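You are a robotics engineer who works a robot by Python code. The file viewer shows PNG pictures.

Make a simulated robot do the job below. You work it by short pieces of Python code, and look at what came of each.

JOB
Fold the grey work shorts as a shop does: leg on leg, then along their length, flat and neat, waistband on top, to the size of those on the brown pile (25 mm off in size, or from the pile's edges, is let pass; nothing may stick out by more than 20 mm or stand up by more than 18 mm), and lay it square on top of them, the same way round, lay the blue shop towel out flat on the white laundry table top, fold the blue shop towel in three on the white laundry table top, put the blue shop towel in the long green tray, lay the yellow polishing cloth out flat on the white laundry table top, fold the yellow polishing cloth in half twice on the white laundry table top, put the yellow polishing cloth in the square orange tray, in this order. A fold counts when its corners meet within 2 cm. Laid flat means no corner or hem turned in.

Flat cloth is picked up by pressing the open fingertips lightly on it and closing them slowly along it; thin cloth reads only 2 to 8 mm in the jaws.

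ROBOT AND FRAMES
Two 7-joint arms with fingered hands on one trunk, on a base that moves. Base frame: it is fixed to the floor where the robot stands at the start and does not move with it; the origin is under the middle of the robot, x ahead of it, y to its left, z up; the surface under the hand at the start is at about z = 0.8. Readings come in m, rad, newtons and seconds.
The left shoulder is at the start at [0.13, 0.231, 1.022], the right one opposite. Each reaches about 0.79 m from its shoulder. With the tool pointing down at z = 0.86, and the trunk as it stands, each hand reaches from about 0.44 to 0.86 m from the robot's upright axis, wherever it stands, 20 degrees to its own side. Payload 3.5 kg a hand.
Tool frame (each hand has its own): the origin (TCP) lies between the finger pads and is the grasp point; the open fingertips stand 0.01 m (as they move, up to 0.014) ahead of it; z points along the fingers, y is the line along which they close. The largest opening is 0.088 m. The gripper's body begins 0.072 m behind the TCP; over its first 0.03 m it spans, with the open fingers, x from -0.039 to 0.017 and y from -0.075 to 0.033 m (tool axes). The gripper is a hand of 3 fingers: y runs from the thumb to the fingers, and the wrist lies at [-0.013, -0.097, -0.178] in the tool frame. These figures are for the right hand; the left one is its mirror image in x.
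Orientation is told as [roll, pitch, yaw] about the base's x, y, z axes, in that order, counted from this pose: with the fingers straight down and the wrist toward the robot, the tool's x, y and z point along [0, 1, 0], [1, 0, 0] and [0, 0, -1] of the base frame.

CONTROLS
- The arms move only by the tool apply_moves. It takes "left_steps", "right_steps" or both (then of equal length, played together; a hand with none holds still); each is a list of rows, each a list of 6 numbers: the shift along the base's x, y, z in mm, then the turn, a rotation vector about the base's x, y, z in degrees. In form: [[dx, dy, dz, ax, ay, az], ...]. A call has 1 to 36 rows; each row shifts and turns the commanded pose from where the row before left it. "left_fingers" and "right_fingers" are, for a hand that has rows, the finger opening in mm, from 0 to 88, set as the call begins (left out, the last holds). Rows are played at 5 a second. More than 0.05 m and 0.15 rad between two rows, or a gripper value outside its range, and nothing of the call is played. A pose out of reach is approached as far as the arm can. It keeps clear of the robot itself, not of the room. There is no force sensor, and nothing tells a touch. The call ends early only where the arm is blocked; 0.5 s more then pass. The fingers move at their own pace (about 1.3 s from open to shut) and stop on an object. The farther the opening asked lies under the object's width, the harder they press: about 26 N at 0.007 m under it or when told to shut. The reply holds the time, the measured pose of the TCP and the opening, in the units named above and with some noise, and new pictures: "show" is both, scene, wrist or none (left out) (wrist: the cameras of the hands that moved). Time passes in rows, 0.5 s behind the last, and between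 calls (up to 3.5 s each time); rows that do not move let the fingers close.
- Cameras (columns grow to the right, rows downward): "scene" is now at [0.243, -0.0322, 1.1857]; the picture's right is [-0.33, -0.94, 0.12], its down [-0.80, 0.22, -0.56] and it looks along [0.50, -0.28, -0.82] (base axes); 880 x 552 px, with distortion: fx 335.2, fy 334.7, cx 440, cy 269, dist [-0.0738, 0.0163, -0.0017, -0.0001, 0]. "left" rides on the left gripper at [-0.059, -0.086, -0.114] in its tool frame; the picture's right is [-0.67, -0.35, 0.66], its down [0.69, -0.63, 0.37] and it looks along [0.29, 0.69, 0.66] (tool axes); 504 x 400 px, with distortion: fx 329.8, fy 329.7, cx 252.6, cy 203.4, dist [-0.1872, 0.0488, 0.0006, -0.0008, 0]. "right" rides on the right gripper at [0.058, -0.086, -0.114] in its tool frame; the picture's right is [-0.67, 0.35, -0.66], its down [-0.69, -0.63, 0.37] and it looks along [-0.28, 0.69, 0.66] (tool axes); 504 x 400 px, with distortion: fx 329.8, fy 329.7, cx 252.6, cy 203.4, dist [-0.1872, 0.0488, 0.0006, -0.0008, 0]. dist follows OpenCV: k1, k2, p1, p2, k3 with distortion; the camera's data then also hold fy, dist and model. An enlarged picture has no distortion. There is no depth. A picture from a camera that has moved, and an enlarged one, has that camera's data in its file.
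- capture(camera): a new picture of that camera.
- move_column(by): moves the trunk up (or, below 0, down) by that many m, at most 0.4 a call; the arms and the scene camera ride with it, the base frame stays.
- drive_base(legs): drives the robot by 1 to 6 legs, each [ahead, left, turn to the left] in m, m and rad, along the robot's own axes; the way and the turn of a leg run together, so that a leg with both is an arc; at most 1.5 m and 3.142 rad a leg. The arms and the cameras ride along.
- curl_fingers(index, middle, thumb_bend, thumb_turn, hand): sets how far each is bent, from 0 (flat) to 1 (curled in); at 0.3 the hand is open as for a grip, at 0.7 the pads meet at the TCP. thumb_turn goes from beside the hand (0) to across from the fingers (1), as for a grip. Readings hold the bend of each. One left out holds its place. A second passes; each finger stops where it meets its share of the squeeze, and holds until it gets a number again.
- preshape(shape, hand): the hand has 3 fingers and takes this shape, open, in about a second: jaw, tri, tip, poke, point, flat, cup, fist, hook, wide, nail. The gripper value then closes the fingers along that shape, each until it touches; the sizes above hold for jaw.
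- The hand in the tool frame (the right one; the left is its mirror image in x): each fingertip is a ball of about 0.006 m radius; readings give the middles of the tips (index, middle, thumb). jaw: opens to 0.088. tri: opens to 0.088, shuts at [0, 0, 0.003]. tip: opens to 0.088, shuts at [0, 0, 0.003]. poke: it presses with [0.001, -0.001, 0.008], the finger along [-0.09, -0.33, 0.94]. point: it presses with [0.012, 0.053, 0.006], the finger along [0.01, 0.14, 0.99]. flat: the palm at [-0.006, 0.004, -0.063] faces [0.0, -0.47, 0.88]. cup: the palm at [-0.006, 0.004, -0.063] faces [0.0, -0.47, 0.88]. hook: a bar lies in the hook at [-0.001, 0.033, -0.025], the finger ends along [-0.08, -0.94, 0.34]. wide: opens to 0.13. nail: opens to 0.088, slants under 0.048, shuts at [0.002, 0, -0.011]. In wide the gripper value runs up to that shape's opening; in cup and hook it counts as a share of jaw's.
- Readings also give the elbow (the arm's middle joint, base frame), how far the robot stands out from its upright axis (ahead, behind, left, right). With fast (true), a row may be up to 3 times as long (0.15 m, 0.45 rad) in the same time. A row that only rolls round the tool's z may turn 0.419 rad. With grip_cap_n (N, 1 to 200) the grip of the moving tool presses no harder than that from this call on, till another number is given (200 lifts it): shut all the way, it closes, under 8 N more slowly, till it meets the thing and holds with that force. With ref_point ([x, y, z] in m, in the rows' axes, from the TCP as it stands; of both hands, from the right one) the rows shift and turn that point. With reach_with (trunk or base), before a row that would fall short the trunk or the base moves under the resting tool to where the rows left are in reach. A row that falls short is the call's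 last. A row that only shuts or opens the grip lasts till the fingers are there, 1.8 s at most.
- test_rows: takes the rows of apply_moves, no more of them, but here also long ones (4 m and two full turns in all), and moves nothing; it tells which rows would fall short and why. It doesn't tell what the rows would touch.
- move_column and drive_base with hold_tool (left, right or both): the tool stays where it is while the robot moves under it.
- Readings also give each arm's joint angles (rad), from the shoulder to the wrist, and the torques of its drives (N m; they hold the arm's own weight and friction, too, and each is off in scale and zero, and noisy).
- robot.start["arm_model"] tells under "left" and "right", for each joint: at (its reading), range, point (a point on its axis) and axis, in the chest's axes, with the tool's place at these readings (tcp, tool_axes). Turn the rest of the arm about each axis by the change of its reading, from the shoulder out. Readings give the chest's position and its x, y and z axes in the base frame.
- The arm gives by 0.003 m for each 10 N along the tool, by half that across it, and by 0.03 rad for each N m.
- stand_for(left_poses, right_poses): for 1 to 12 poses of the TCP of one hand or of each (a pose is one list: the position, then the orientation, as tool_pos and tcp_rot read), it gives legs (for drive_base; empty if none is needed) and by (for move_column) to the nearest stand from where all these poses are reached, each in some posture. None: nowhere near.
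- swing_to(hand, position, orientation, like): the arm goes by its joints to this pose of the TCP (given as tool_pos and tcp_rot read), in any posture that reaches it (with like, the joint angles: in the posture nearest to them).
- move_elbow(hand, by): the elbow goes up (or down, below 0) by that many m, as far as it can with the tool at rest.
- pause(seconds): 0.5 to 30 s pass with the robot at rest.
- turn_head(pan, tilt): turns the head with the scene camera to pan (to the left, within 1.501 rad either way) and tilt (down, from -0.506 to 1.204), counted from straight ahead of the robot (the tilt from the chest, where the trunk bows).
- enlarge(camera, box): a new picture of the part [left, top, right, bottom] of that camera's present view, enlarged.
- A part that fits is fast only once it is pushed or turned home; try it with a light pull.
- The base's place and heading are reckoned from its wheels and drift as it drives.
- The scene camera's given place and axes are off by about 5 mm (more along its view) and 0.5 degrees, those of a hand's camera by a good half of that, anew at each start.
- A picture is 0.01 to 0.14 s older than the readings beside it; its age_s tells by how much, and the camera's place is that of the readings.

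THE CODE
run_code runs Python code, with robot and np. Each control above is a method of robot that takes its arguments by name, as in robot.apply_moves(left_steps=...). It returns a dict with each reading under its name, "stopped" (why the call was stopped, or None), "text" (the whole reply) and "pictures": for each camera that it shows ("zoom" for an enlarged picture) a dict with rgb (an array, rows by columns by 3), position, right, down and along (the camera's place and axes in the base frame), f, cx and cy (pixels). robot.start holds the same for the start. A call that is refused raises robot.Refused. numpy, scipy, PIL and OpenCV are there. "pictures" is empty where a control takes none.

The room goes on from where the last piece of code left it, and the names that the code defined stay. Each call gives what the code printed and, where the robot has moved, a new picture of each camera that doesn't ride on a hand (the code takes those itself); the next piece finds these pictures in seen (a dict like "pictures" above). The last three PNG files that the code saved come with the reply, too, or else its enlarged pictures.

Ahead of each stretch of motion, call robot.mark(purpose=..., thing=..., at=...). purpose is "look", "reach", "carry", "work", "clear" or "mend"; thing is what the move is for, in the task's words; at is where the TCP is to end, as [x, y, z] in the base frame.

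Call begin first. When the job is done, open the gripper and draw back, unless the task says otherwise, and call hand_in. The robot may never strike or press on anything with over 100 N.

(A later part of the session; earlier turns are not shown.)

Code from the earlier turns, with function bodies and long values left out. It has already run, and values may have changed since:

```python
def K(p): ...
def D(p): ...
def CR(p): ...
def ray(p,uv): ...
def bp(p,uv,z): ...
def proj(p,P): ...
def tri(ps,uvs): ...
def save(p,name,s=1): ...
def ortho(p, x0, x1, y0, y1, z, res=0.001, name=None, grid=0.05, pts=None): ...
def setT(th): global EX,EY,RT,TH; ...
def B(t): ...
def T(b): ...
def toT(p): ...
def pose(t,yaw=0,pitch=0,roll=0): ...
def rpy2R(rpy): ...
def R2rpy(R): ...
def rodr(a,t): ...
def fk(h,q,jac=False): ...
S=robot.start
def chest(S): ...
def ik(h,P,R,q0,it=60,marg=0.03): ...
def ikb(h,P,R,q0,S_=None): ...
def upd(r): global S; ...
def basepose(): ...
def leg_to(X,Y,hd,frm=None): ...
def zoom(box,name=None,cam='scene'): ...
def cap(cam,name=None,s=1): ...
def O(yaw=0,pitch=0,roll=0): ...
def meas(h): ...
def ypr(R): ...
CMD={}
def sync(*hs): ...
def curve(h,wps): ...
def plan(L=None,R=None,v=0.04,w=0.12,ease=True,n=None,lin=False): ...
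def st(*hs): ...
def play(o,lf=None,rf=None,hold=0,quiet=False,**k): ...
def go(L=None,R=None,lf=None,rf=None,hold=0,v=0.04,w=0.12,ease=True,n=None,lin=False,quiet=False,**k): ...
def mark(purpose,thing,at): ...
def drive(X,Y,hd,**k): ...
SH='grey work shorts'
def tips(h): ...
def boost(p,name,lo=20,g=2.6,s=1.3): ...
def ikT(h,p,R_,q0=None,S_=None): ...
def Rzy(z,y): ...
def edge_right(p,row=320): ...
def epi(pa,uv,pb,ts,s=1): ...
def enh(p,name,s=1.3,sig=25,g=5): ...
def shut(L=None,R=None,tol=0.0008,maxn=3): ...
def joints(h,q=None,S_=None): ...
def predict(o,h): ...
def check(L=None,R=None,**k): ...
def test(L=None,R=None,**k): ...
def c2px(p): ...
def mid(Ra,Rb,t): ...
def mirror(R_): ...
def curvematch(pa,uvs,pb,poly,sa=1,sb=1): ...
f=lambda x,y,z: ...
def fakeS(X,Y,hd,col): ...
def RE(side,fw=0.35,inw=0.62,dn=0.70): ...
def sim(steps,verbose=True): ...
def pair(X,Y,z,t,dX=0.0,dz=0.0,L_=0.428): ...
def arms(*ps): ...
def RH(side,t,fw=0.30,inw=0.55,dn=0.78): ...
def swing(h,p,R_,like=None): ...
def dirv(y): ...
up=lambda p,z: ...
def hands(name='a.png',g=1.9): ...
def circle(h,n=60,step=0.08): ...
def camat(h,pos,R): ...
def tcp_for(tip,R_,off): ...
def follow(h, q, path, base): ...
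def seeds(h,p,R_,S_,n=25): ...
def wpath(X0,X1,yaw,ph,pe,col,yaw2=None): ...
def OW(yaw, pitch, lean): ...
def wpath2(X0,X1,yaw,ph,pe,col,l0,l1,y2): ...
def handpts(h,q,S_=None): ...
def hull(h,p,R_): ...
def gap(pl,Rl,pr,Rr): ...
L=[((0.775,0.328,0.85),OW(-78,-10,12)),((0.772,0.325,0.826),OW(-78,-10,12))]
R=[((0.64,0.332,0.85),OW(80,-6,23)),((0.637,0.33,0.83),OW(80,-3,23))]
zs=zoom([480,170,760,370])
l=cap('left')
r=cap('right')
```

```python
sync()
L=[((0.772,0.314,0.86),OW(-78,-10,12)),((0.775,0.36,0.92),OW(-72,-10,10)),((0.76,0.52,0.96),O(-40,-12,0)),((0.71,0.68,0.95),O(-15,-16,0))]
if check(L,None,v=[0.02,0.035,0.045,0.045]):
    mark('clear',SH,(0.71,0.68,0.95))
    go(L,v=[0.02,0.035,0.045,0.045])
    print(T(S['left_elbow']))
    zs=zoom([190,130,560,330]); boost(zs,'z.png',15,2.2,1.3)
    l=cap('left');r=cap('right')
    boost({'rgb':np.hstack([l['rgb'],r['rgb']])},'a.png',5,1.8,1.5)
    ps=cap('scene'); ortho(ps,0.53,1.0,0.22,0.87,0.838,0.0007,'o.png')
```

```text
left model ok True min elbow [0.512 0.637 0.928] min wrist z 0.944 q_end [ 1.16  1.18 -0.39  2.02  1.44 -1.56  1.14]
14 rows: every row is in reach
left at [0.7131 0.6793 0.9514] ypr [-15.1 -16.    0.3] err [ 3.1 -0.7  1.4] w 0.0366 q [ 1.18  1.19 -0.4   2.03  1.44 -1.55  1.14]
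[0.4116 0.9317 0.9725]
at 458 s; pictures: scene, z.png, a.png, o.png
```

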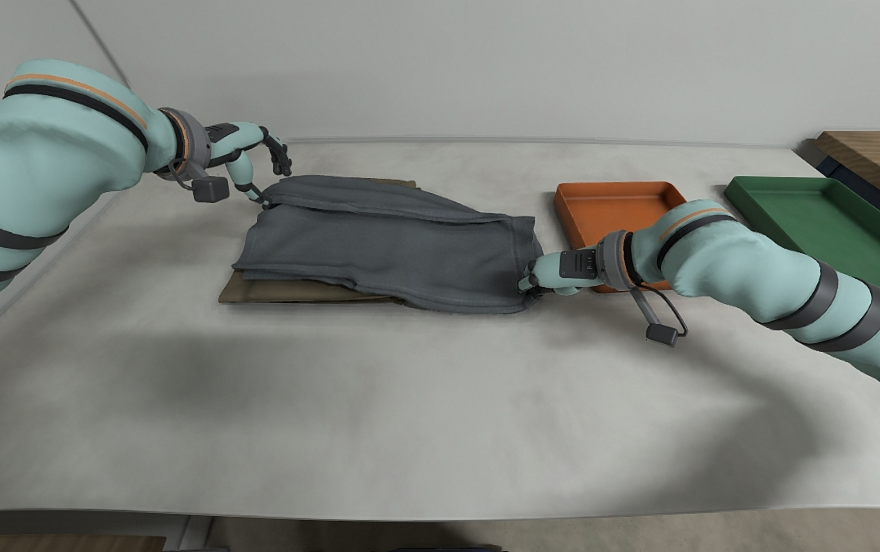

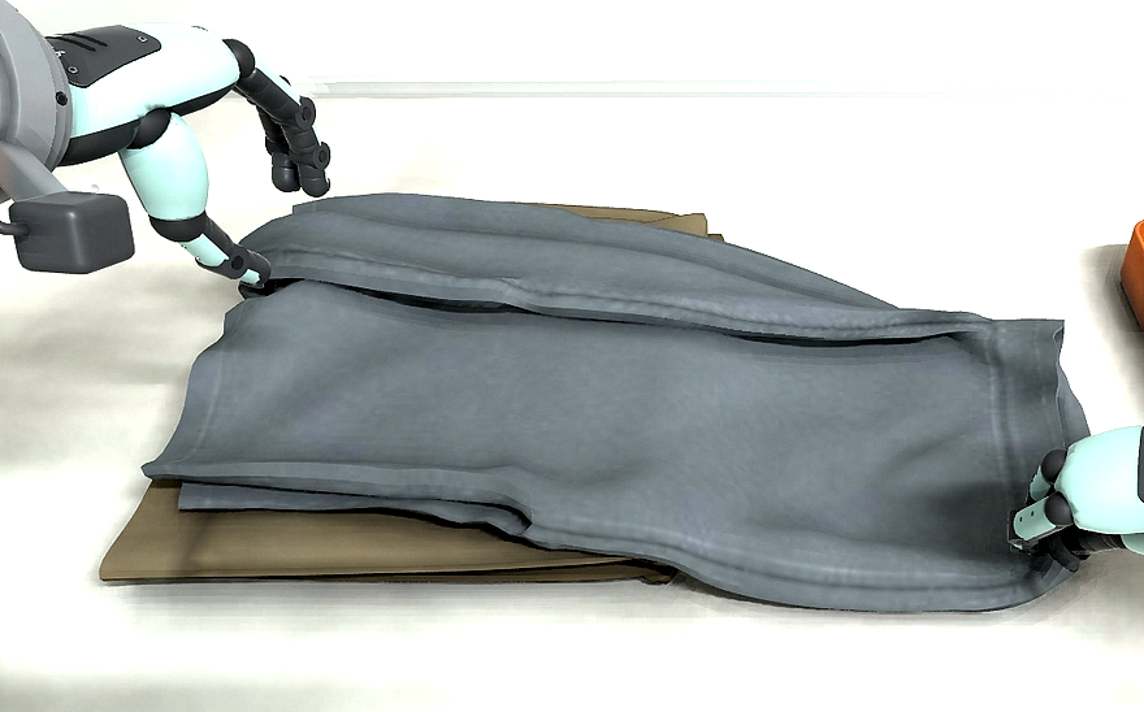

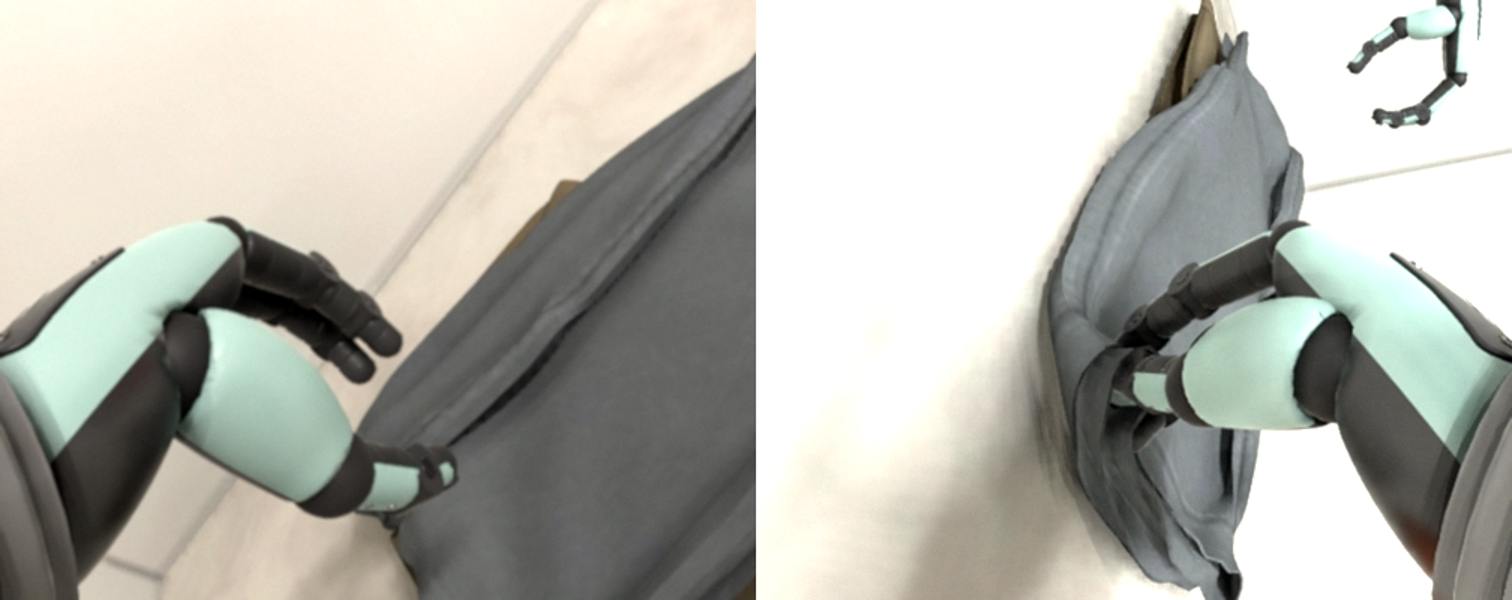

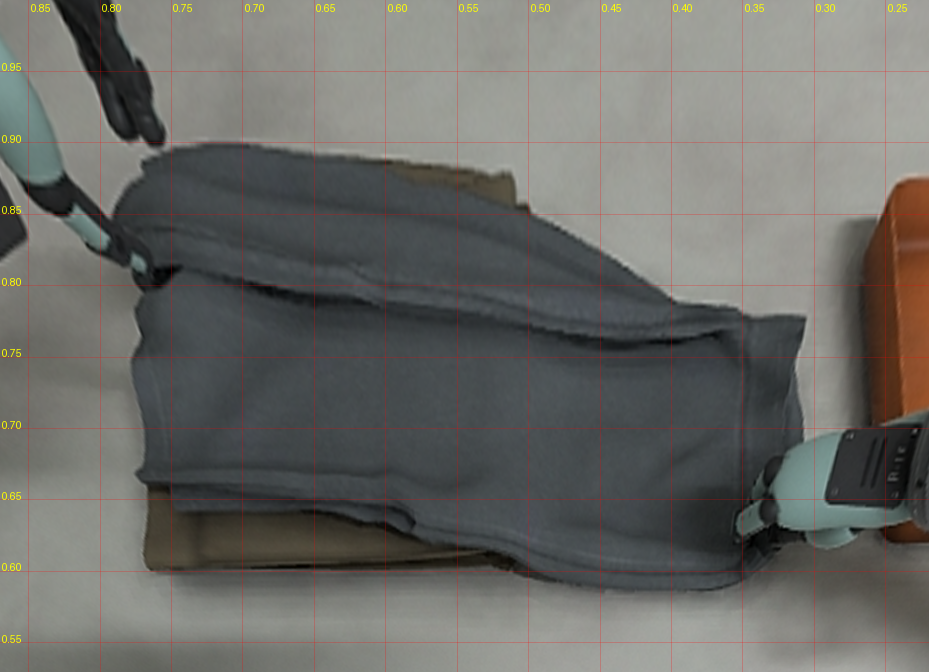

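```python
zs=zoom([250,160,430,250]); boost(zs,'z.png',15,2.4,1.3)
zl=zoom([270,100,504,340],None,'left'); boost(zl,'z2.png',10,2.6,2)
zr=zoom([270,10,390,160],None,'right'); boost(zr,'z3.png',10,1.6,2)
```

```text
at 458 s; pictures: z.png, z2.png, z3.png
```

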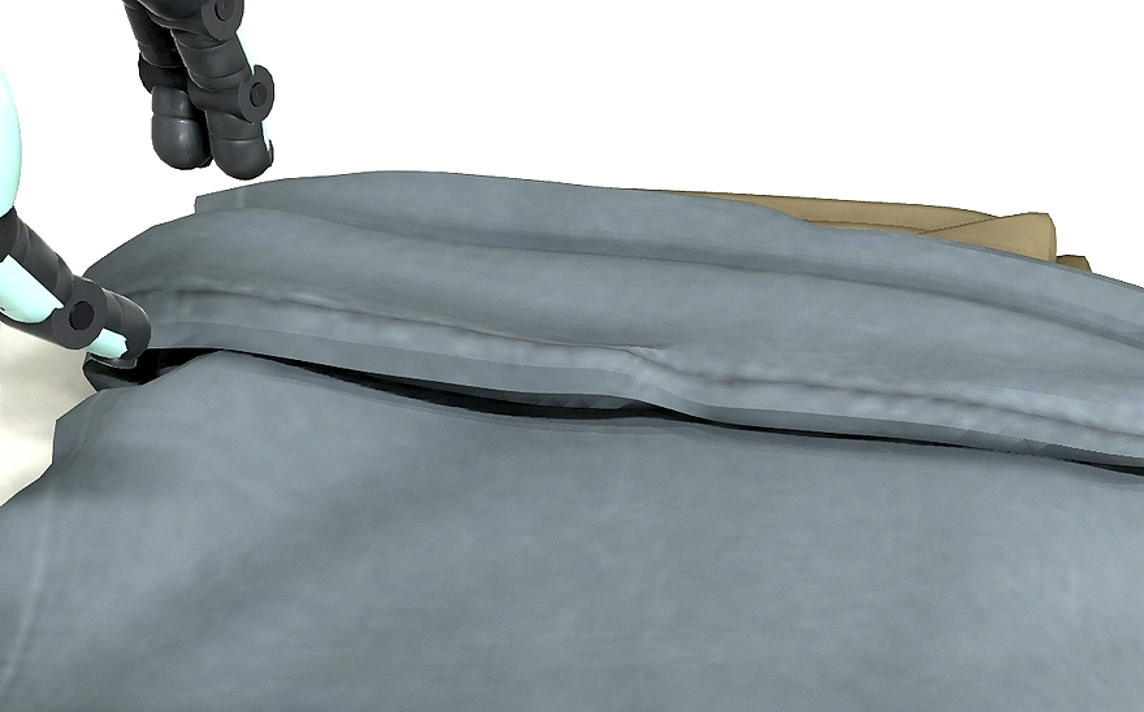

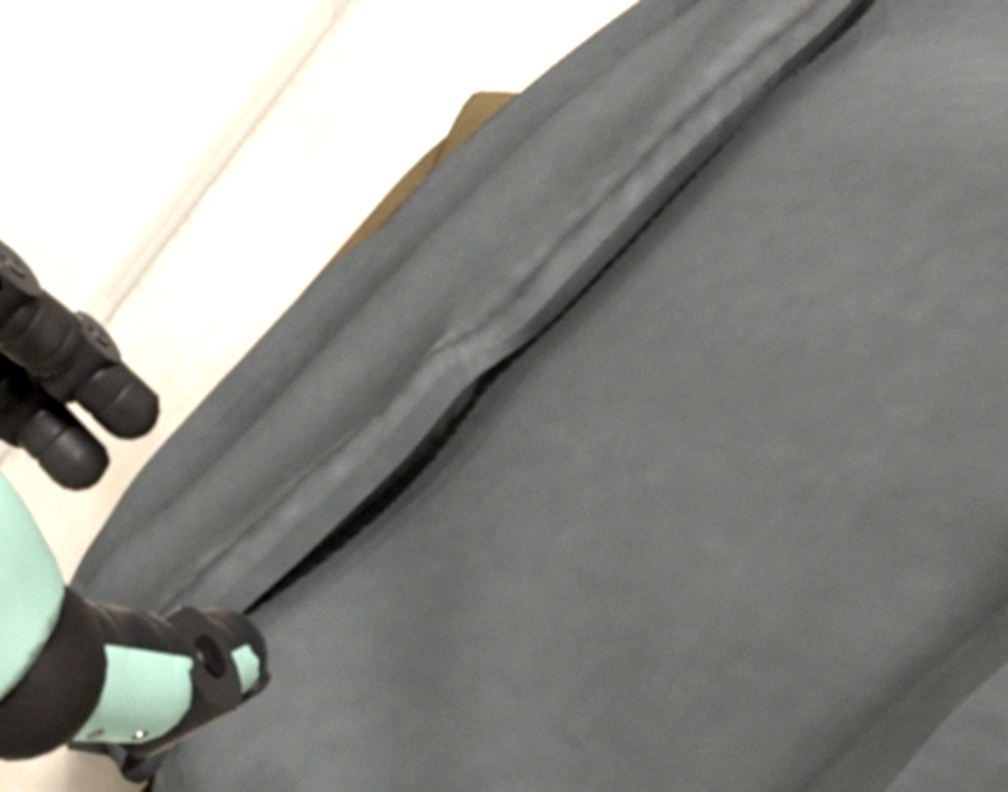

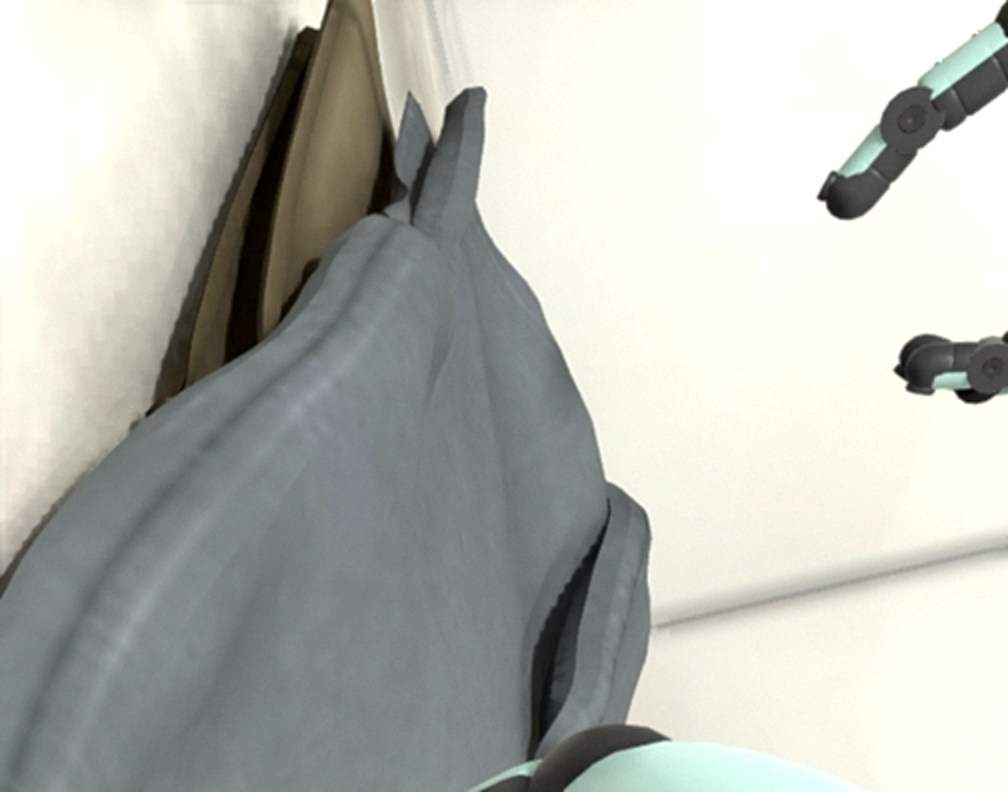

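```python
X,e=tri([zs,zl],[np.array((632,349))/1.3,np.array((433,348))/2]); print('seam step',X.round(4),e)
print('edge'); curvematch(zs,[(300,362),(400,382),(500,399),(560,406)],zr,[(608,520),(592,580),(580,640),(570,690),(548,735)],1.3,2)
print('edge L'); curvematch(zs,[(300,362),(400,382),(500,399),(560,406)],zl,[(250,610),(310,553),(380,487),(430,428),(475,378)],1.3,2)
print('shadow L'); curvematch(zs,[(400,394),(500,413),(560,418)],zl,[(260,606),(320,563),(380,513),(435,457),(478,390)],1.3,2)
```

```text
seam step [0.7871 0.6155 0.8591] [1.115551630196323, 0.7158825349702892]
edge
(300, 362) [0.775  0.6986 0.8637] err 0.3 [606. 526.]
(400, 382) [0.7702 0.6721 0.8613] err 0.3 [597. 560.]
(500, 399) [0.7662 0.6458 0.8591] err 0.3 [588. 598.]
(560, 406) [0.7651 0.6305 0.8576] err 0.1 [583. 626.]
edge L
(300, 362) [0.7789 0.7007 0.8607] err 0.0 [253. 607.]
(400, 382) [0.8173 0.6957 0.8225] err 0.1 [287. 575.]
(500, 399) [0.8351 0.6764 0.8015] err 0.1 [335. 529.]
(560, 406) [0.8222 0.6537 0.8097] err 0.1 [383. 484.]
shadow L
(400, 394) [0.7879 0.6821 0.8427] err 0.7 [320. 563.]
(500, 413) [0.7913 0.6583 0.8331] err 0.1 [386. 507.]
(560, 418) [0.7837 0.639  0.8379] err 0.0 [434. 458.]
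at 458 s; pictures: none, as the robot has not moved
```

```python
R3=O(-10,-20,0)
L=[((0.725,0.662,0.895),R3),((0.742,0.658,0.861),R3),((0.79,0.658,0.858),R3),((0.85,0.662,0.855),O(-10,-22,0)),((0.895,0.668,0.853),O(-10,-24,0)),((0.93,0.672,0.855),O(-10,-26,0))]
vv=[0.012,0.012,0.02,0.02,0.02,0.02]
if check(L,None,v=vv):
    mark('work',SH,(0.93,0.672,0.855))
    go(L,v=vv,lf=2)
    print(T(S['left_elbow']))
    zs=zoom([190,130,560,330]); boost(zs,'z.png',15,2.2,1.3)
    l=cap('left');r=cap('right')
    boost({'rgb':np.hstack([l['rgb'],r['rgb']])},'a.png',5,1.8,1.5)
```

```text
left model ok True min elbow [0.419 0.904 0.906] min wrist z 0.947 q_end [ 1.39  0.7  -0.62  0.99  0.92 -0.81  0.57]
19 rows: every row is in reach
left at [0.9303 0.674  0.8577] ypr [-10.2 -25.8   0.3] err [0.3 2.  2.7] w 0.0008 q [ 1.38  0.7  -0.59  1.02  0.92 -0.83  0.56]
[0.4954 0.8035 0.9333]
at 462 s; pictures: scene, z.png, a.png
```

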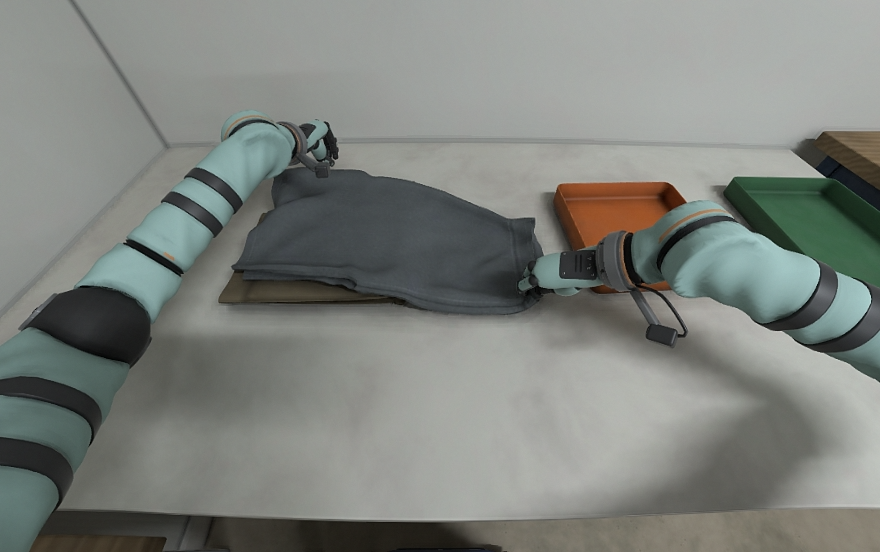

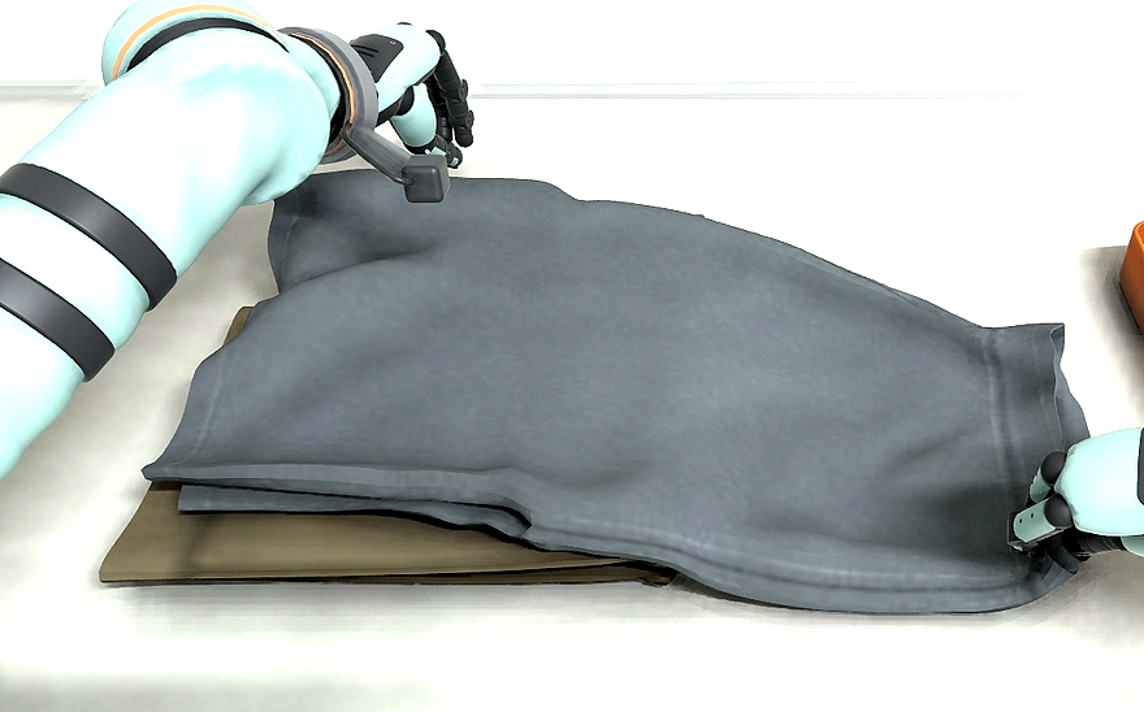

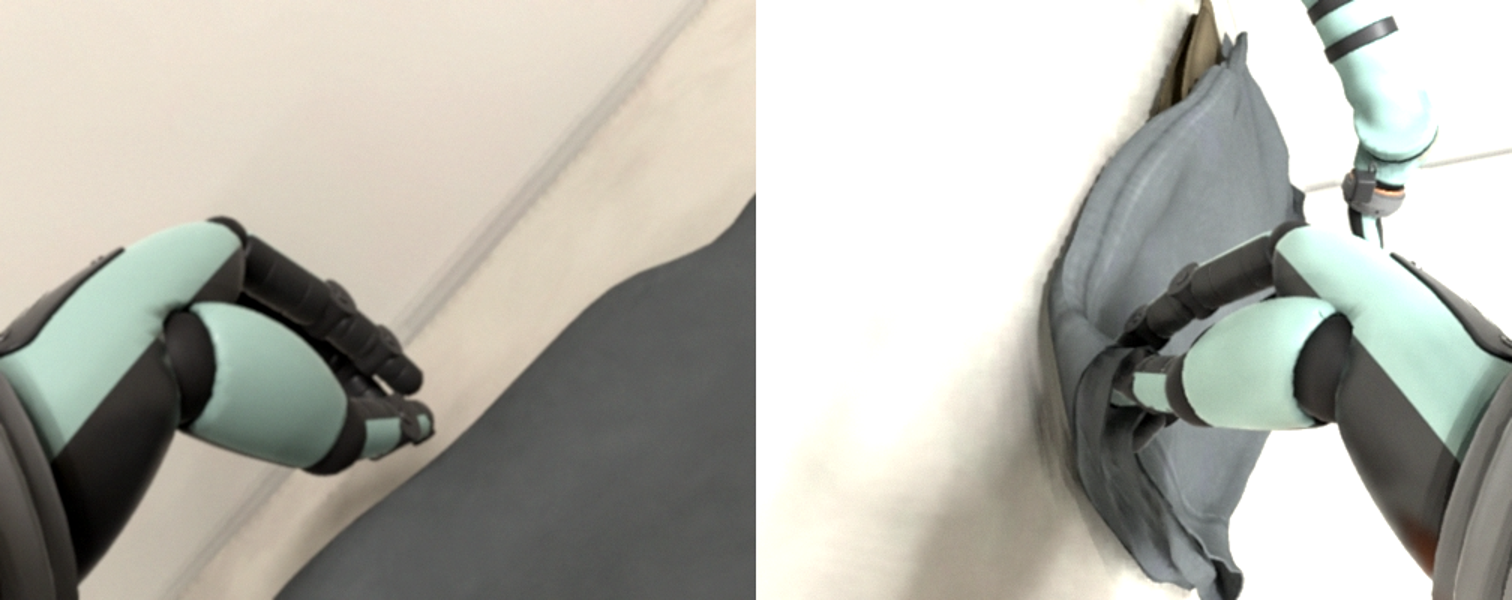

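```python
L=[((0.92,0.68,0.90),O(-12,-22,0)),((0.84,0.69,0.975),O(-25,-8,0))]
if check(L,None,v=0.035):
    mark('reach',SH,(0.84,0.69,0.975))
    go(L,v=0.035,lf=48)
    print(T(S['left_elbow']))
    zs=zoom([200,140,560,330]); boost(zs,'z.png',15,2.2,1.3)
    l=cap('left');r=cap('right')
    boost({'rgb':np.hstack([l['rgb'],r['rgb']])},'a.png',5,1.8,1.5)
    ps=cap('scene'); ortho(ps,0.53,1.0,0.22,0.87,0.838,0.0007,'o.png')
```

```text
left model ok True min elbow [0.499 0.801 0.932] min wrist z 0.947 q_end [ 1.56  0.9  -0.54  1.16  1.63 -1.54  0.47]
6 rows: every row is in reach
left at [0.84   0.6919 0.9764] ypr [-25.2  -7.9   0.3] err [0.  1.9 1.4] w 0.0456 q [ 1.56  0.91 -0.52  1.19  1.64 -1.56  0.48]
[0.4905 0.8416 1.009 ]
at 464 s; pictures: scene, z.png, a.png, o.png
```

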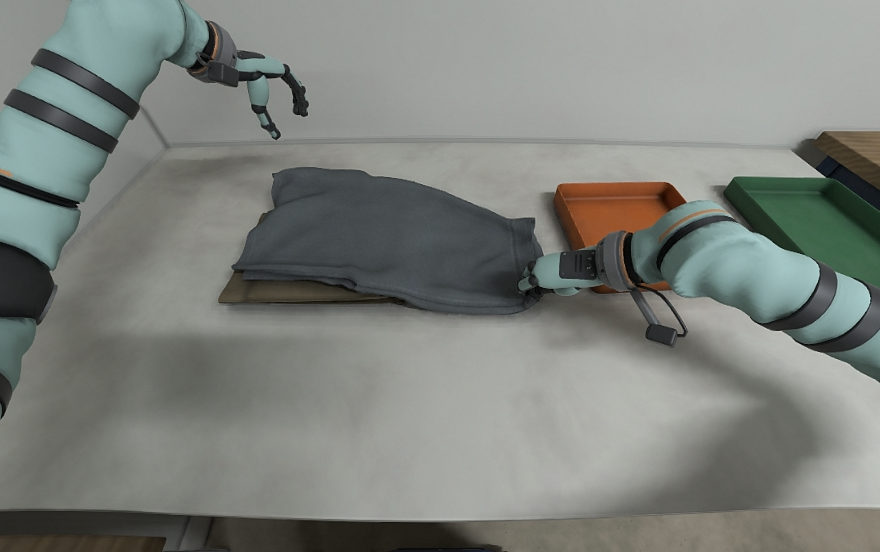

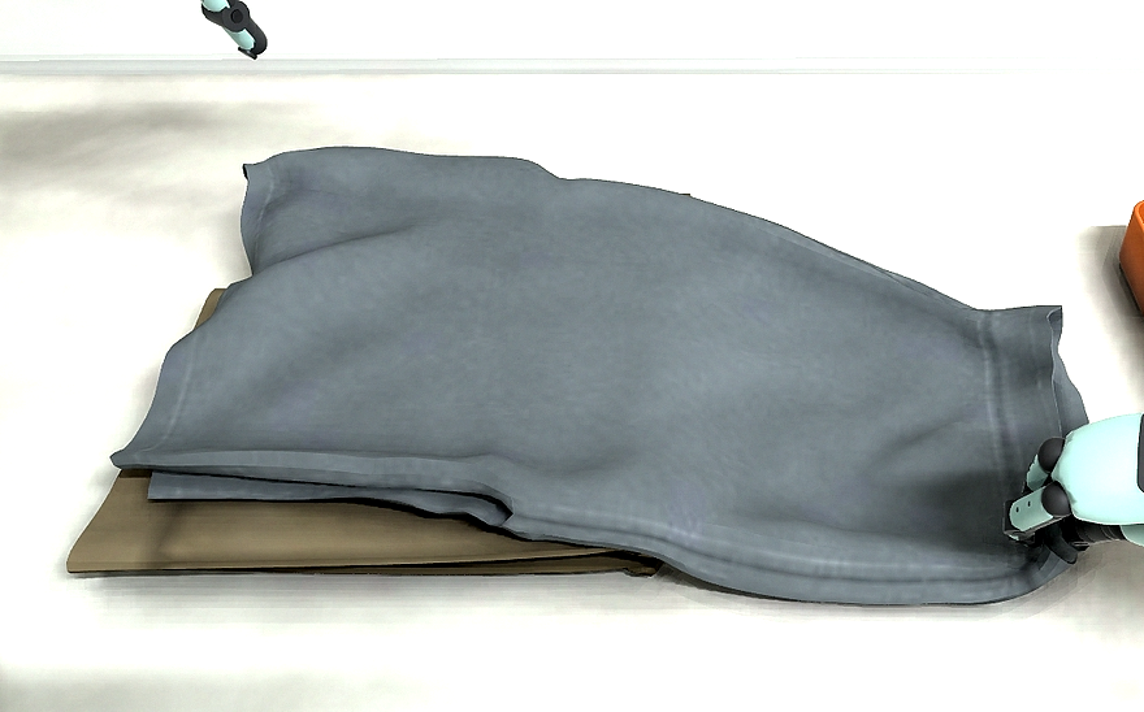

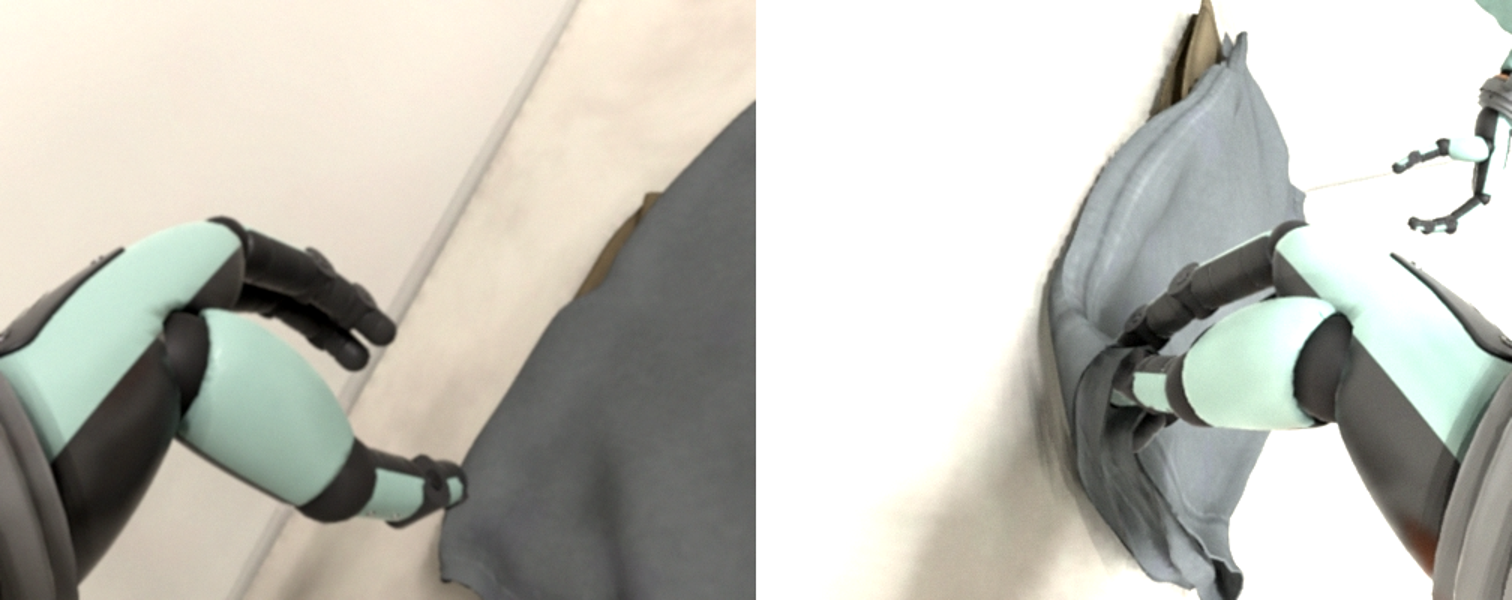

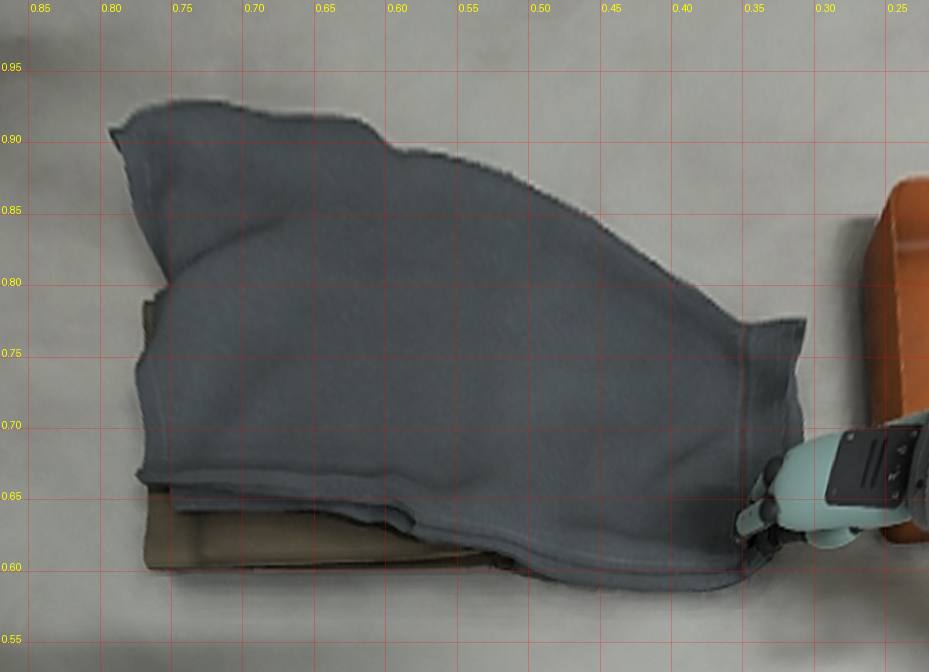

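```python
X,e=tri([zs,l],[np.array((245,165))/1.3,np.array((441,580))/1.5]); print('H2',X.round(4),e)
z2=zoom([490,170,600,290]); boost(z2,'z.png',15,2.0,1.3)
zr=zoom([220,300,350,400],None,'right'); boost(zr,'z2.png',10,1.6,2)
RL=OW(-80,2,8)
print(gap((0.767,0.312,0.81),RL,*CMD['right']))
```

```text
H2 [0.8709 0.77   0.8621] [0.8352893757417618, 0.7970419031066864]
0.024923146929898672
at 464 s; pictures: z.png, z2.png
```

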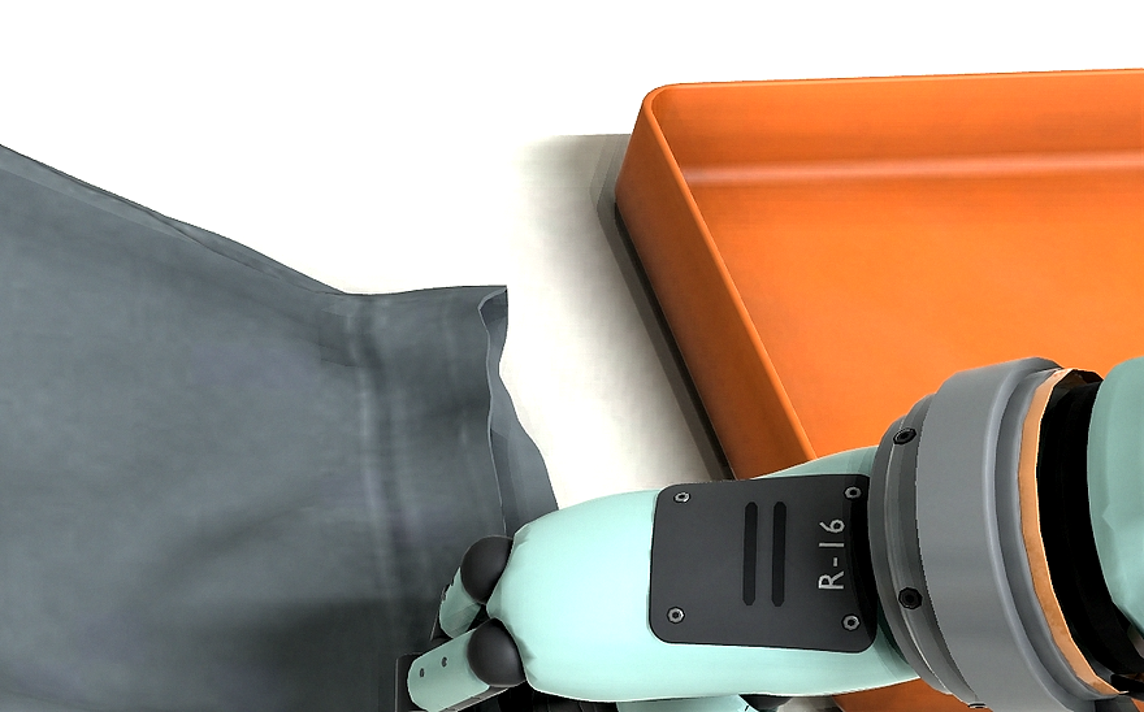

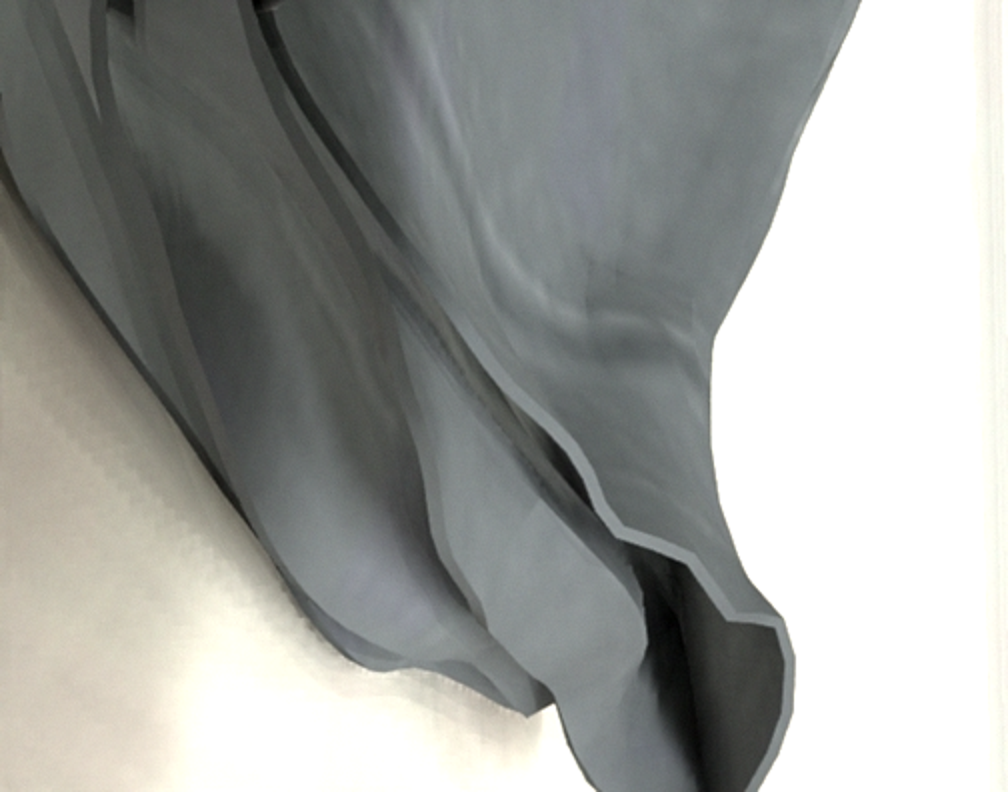

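```python
for n,u in [('A',(528,714)),('bottom mid',(380,670)),('bottom2',(260,545))]: print(n,bp(zr,np.array(u)/2,0.803).round(3))
print('B top',tri([z2,zr],[np.array((480,307))/1.3,np.array((733,617))/2]))
print('B tip',[bp(z2,np.array((506,287))/1.3,z_).round(3) for z_ in (0.82,0.83,0.84)])
print('l2 edge',tri([z2,zr],[np.array((499,370))/1.3,np.array((500,640))/2]))
for u in [(616,200),(735,478)]: print('tray foot',bp(z2,np.array(u)/1.3,0.80).round(3))
for u in [(645,100),(810,455)]: print('tray rim',bp(z2,np.array(u)/1.3,0.845).round(3))
```

```text
A [0.787 0.308 0.803]
bottom mid [0.746 0.301 0.803]
bottom2 [0.716 0.303 0.803]
B top (array([0.772 , 0.3138, 0.8315]), [7.406111144774535, 14.938324443273894])
B tip [array([0.797, 0.297, 0.82 ]), array([0.785, 0.302, 0.83 ]), array([0.774, 0.306, 0.84 ])]
l2 edge (array([0.7651, 0.3064, 0.8111]), [12.609330653412584, 25.458697384390053])
tray foot [0.863 0.245 0.8  ]
tray foot [0.737 0.238 0.8  ]
tray rim [0.855 0.25  0.845]
tray rim [0.703 0.241 0.845]
at 464 s; pictures: none, as the robot has not moved
```

```python
RL=OW(-80,3,8)
L=[((0.80,0.52,0.965),OW(-50,-4,5)),((0.775,0.37,0.905),OW(-75,1,8)),((0.769,0.32,0.858),RL),((0.768,0.317,0.8095),RL)]
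print([round(gap(a[0],a[1],*CMD['right']),3) for a in L])
vv=[0.045,0.04,0.025,0.012]
if check(L,None,v=vv):
    mark('reach',SH,(0.768,0.317,0.81))
    go(L,v=vv,lf=52)
    print(tips('left'),T(S['left_elbow']))
    a=zoom([180,170,400,390],None,'left');b=zoom([170,220,370,400],None,'right')
    boost(a,'z.png',5,2.4,2);boost(b,'z2.png',5,1.6,2)
```

```text
[np.float64(0.21), np.float64(0.101), np.float64(0.05), np.float64(0.027)]
left model ok True min elbow [0.504 0.569 0.988] min wrist z 0.946 q_end [ 1.79  0.   -0.7   0.42  1.61 -1.29 -0.46]
16 rows: every row is in reach
left at [0.7696 0.3136 0.8128] ypr [-79.9   1.8   8. ] err [ 1.6 -3.4  3.3] w 0.0531 q [ 1.8  -0.   -0.67  0.42  1.6  -1.31 -0.46]
[[0.77   0.2823 0.8086]
 [0.7853 0.2838 0.8096]
 [0.7646 0.3465 0.8111]] [0.5011 0.5692 0.9922]
at 467 s; pictures: scene, z.png, z2.png
```

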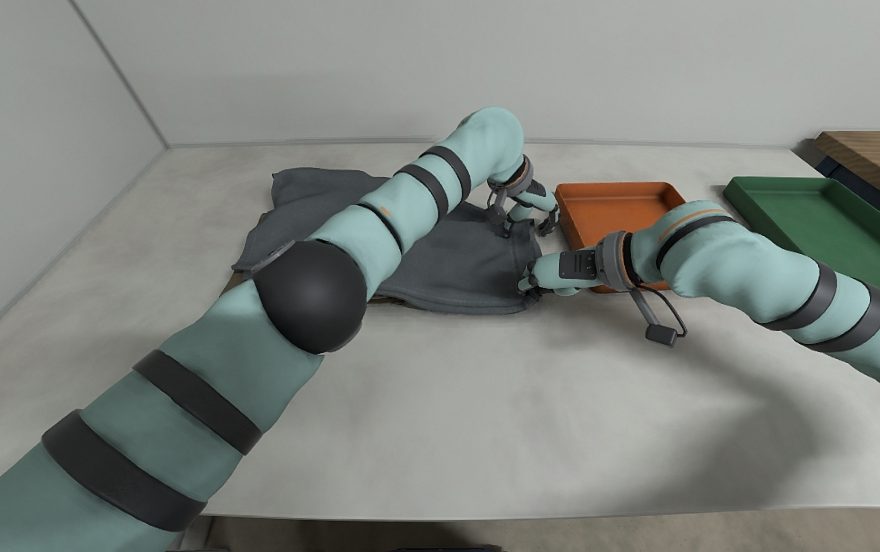

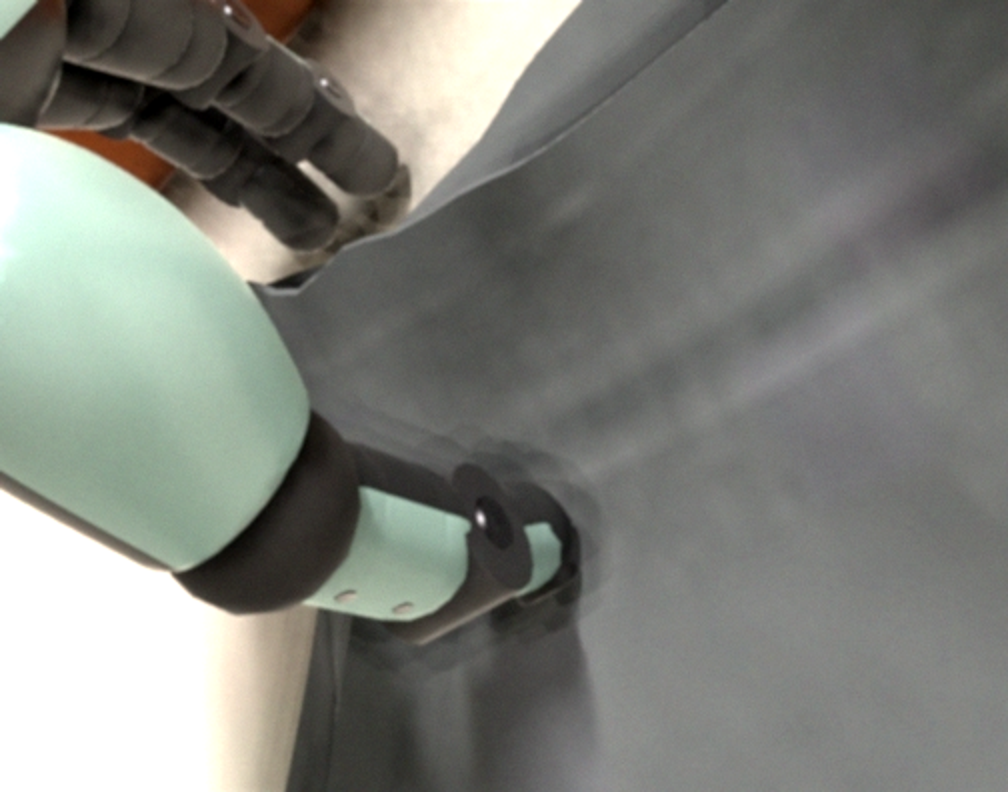

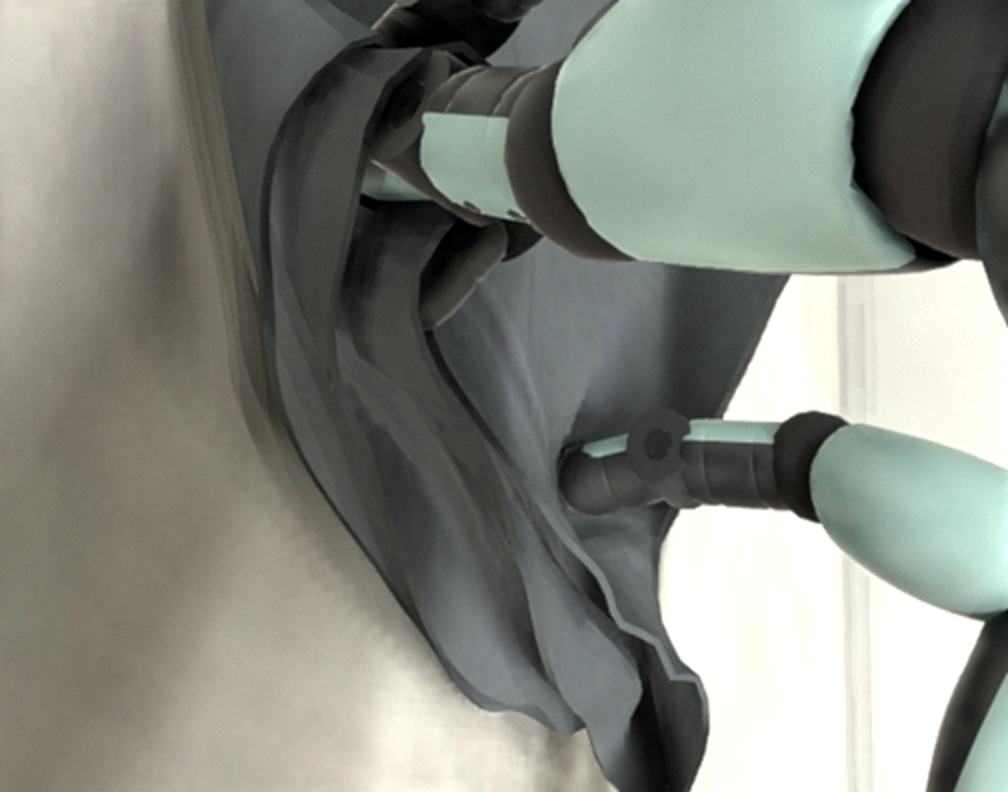

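```python
shut(L=1)
L=[((0.772,0.322,0.87),OW(-80,-4,9))]; R=[((0.632,0.328,0.872),OW(80,-8,22))]
print(gap(*L[0],*R[0]))
if check(L,R,v=0.02):
    mark('work',SH,(0.772,0.322,0.87))
    go(L,R,v=0.02)
    print(S['left_fingertips'],S['right_fingertips'])
a=zoom([180,170,400,390],None,'left');b=zoom([150,190,370,400],None,'right')
boost(a,'z.png',5,2.4,2);boost(b,'z2.png',5,1.6,2)
```

```text
left at [0.7698 0.316  0.8136] ypr [-79.8   1.9   7.9] err [ 1.8 -1.   4.1] w 0.0001 q [ 1.8  -0.   -0.67  0.41  1.6  -1.31 -0.46]
[[[-0.0058, -0.0028, 0.002], [0.0089, -0.0031, 0.0021], [0.001, -0.0193, 0.0023]]]
0.03632375940281185
left model ok True min elbow [0.511 0.593 0.986] min wrist z 0.946 q_end [ 1.76  0.12 -0.63  0.66  1.65 -1.35 -0.37]
right model ok True min elbow [ 0.399 -0.014  0.943] min wrist z 0.95 q_end [ 1.08  1.23 -0.59  2.11  1.78 -1.03 -0.25]
5 rows: every row is in reach
left at [0.775  0.321  0.8695] ypr [-80.5  -5.2   9.2] err [ 3.  -1.  -0.5] w 0.0001 q [ 1.75  0.13 -0.62  0.7   1.62 -1.36 -0.34]
right at [0.6338 0.3271 0.8728] ypr [ 83.7 -10.9 -22.1] err [ 1.8 -0.9  0.8] w 0.0002 q [ 1.08  1.25 -0.58  2.13  1.79 -1.03 -0.24]
[[-0.0044, -0.0023, 0.0019], [0.0089, -0.0031, 0.0021], [0.0002, -0.0185, 0.0016]] [[0.0061, 0.0133, 0.0026], [-0.0088, -0.0069, 0.0002], [0.003, 0.0048, 0.001]]
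at 471 s; pictures: scene, z.png, z2.png
```

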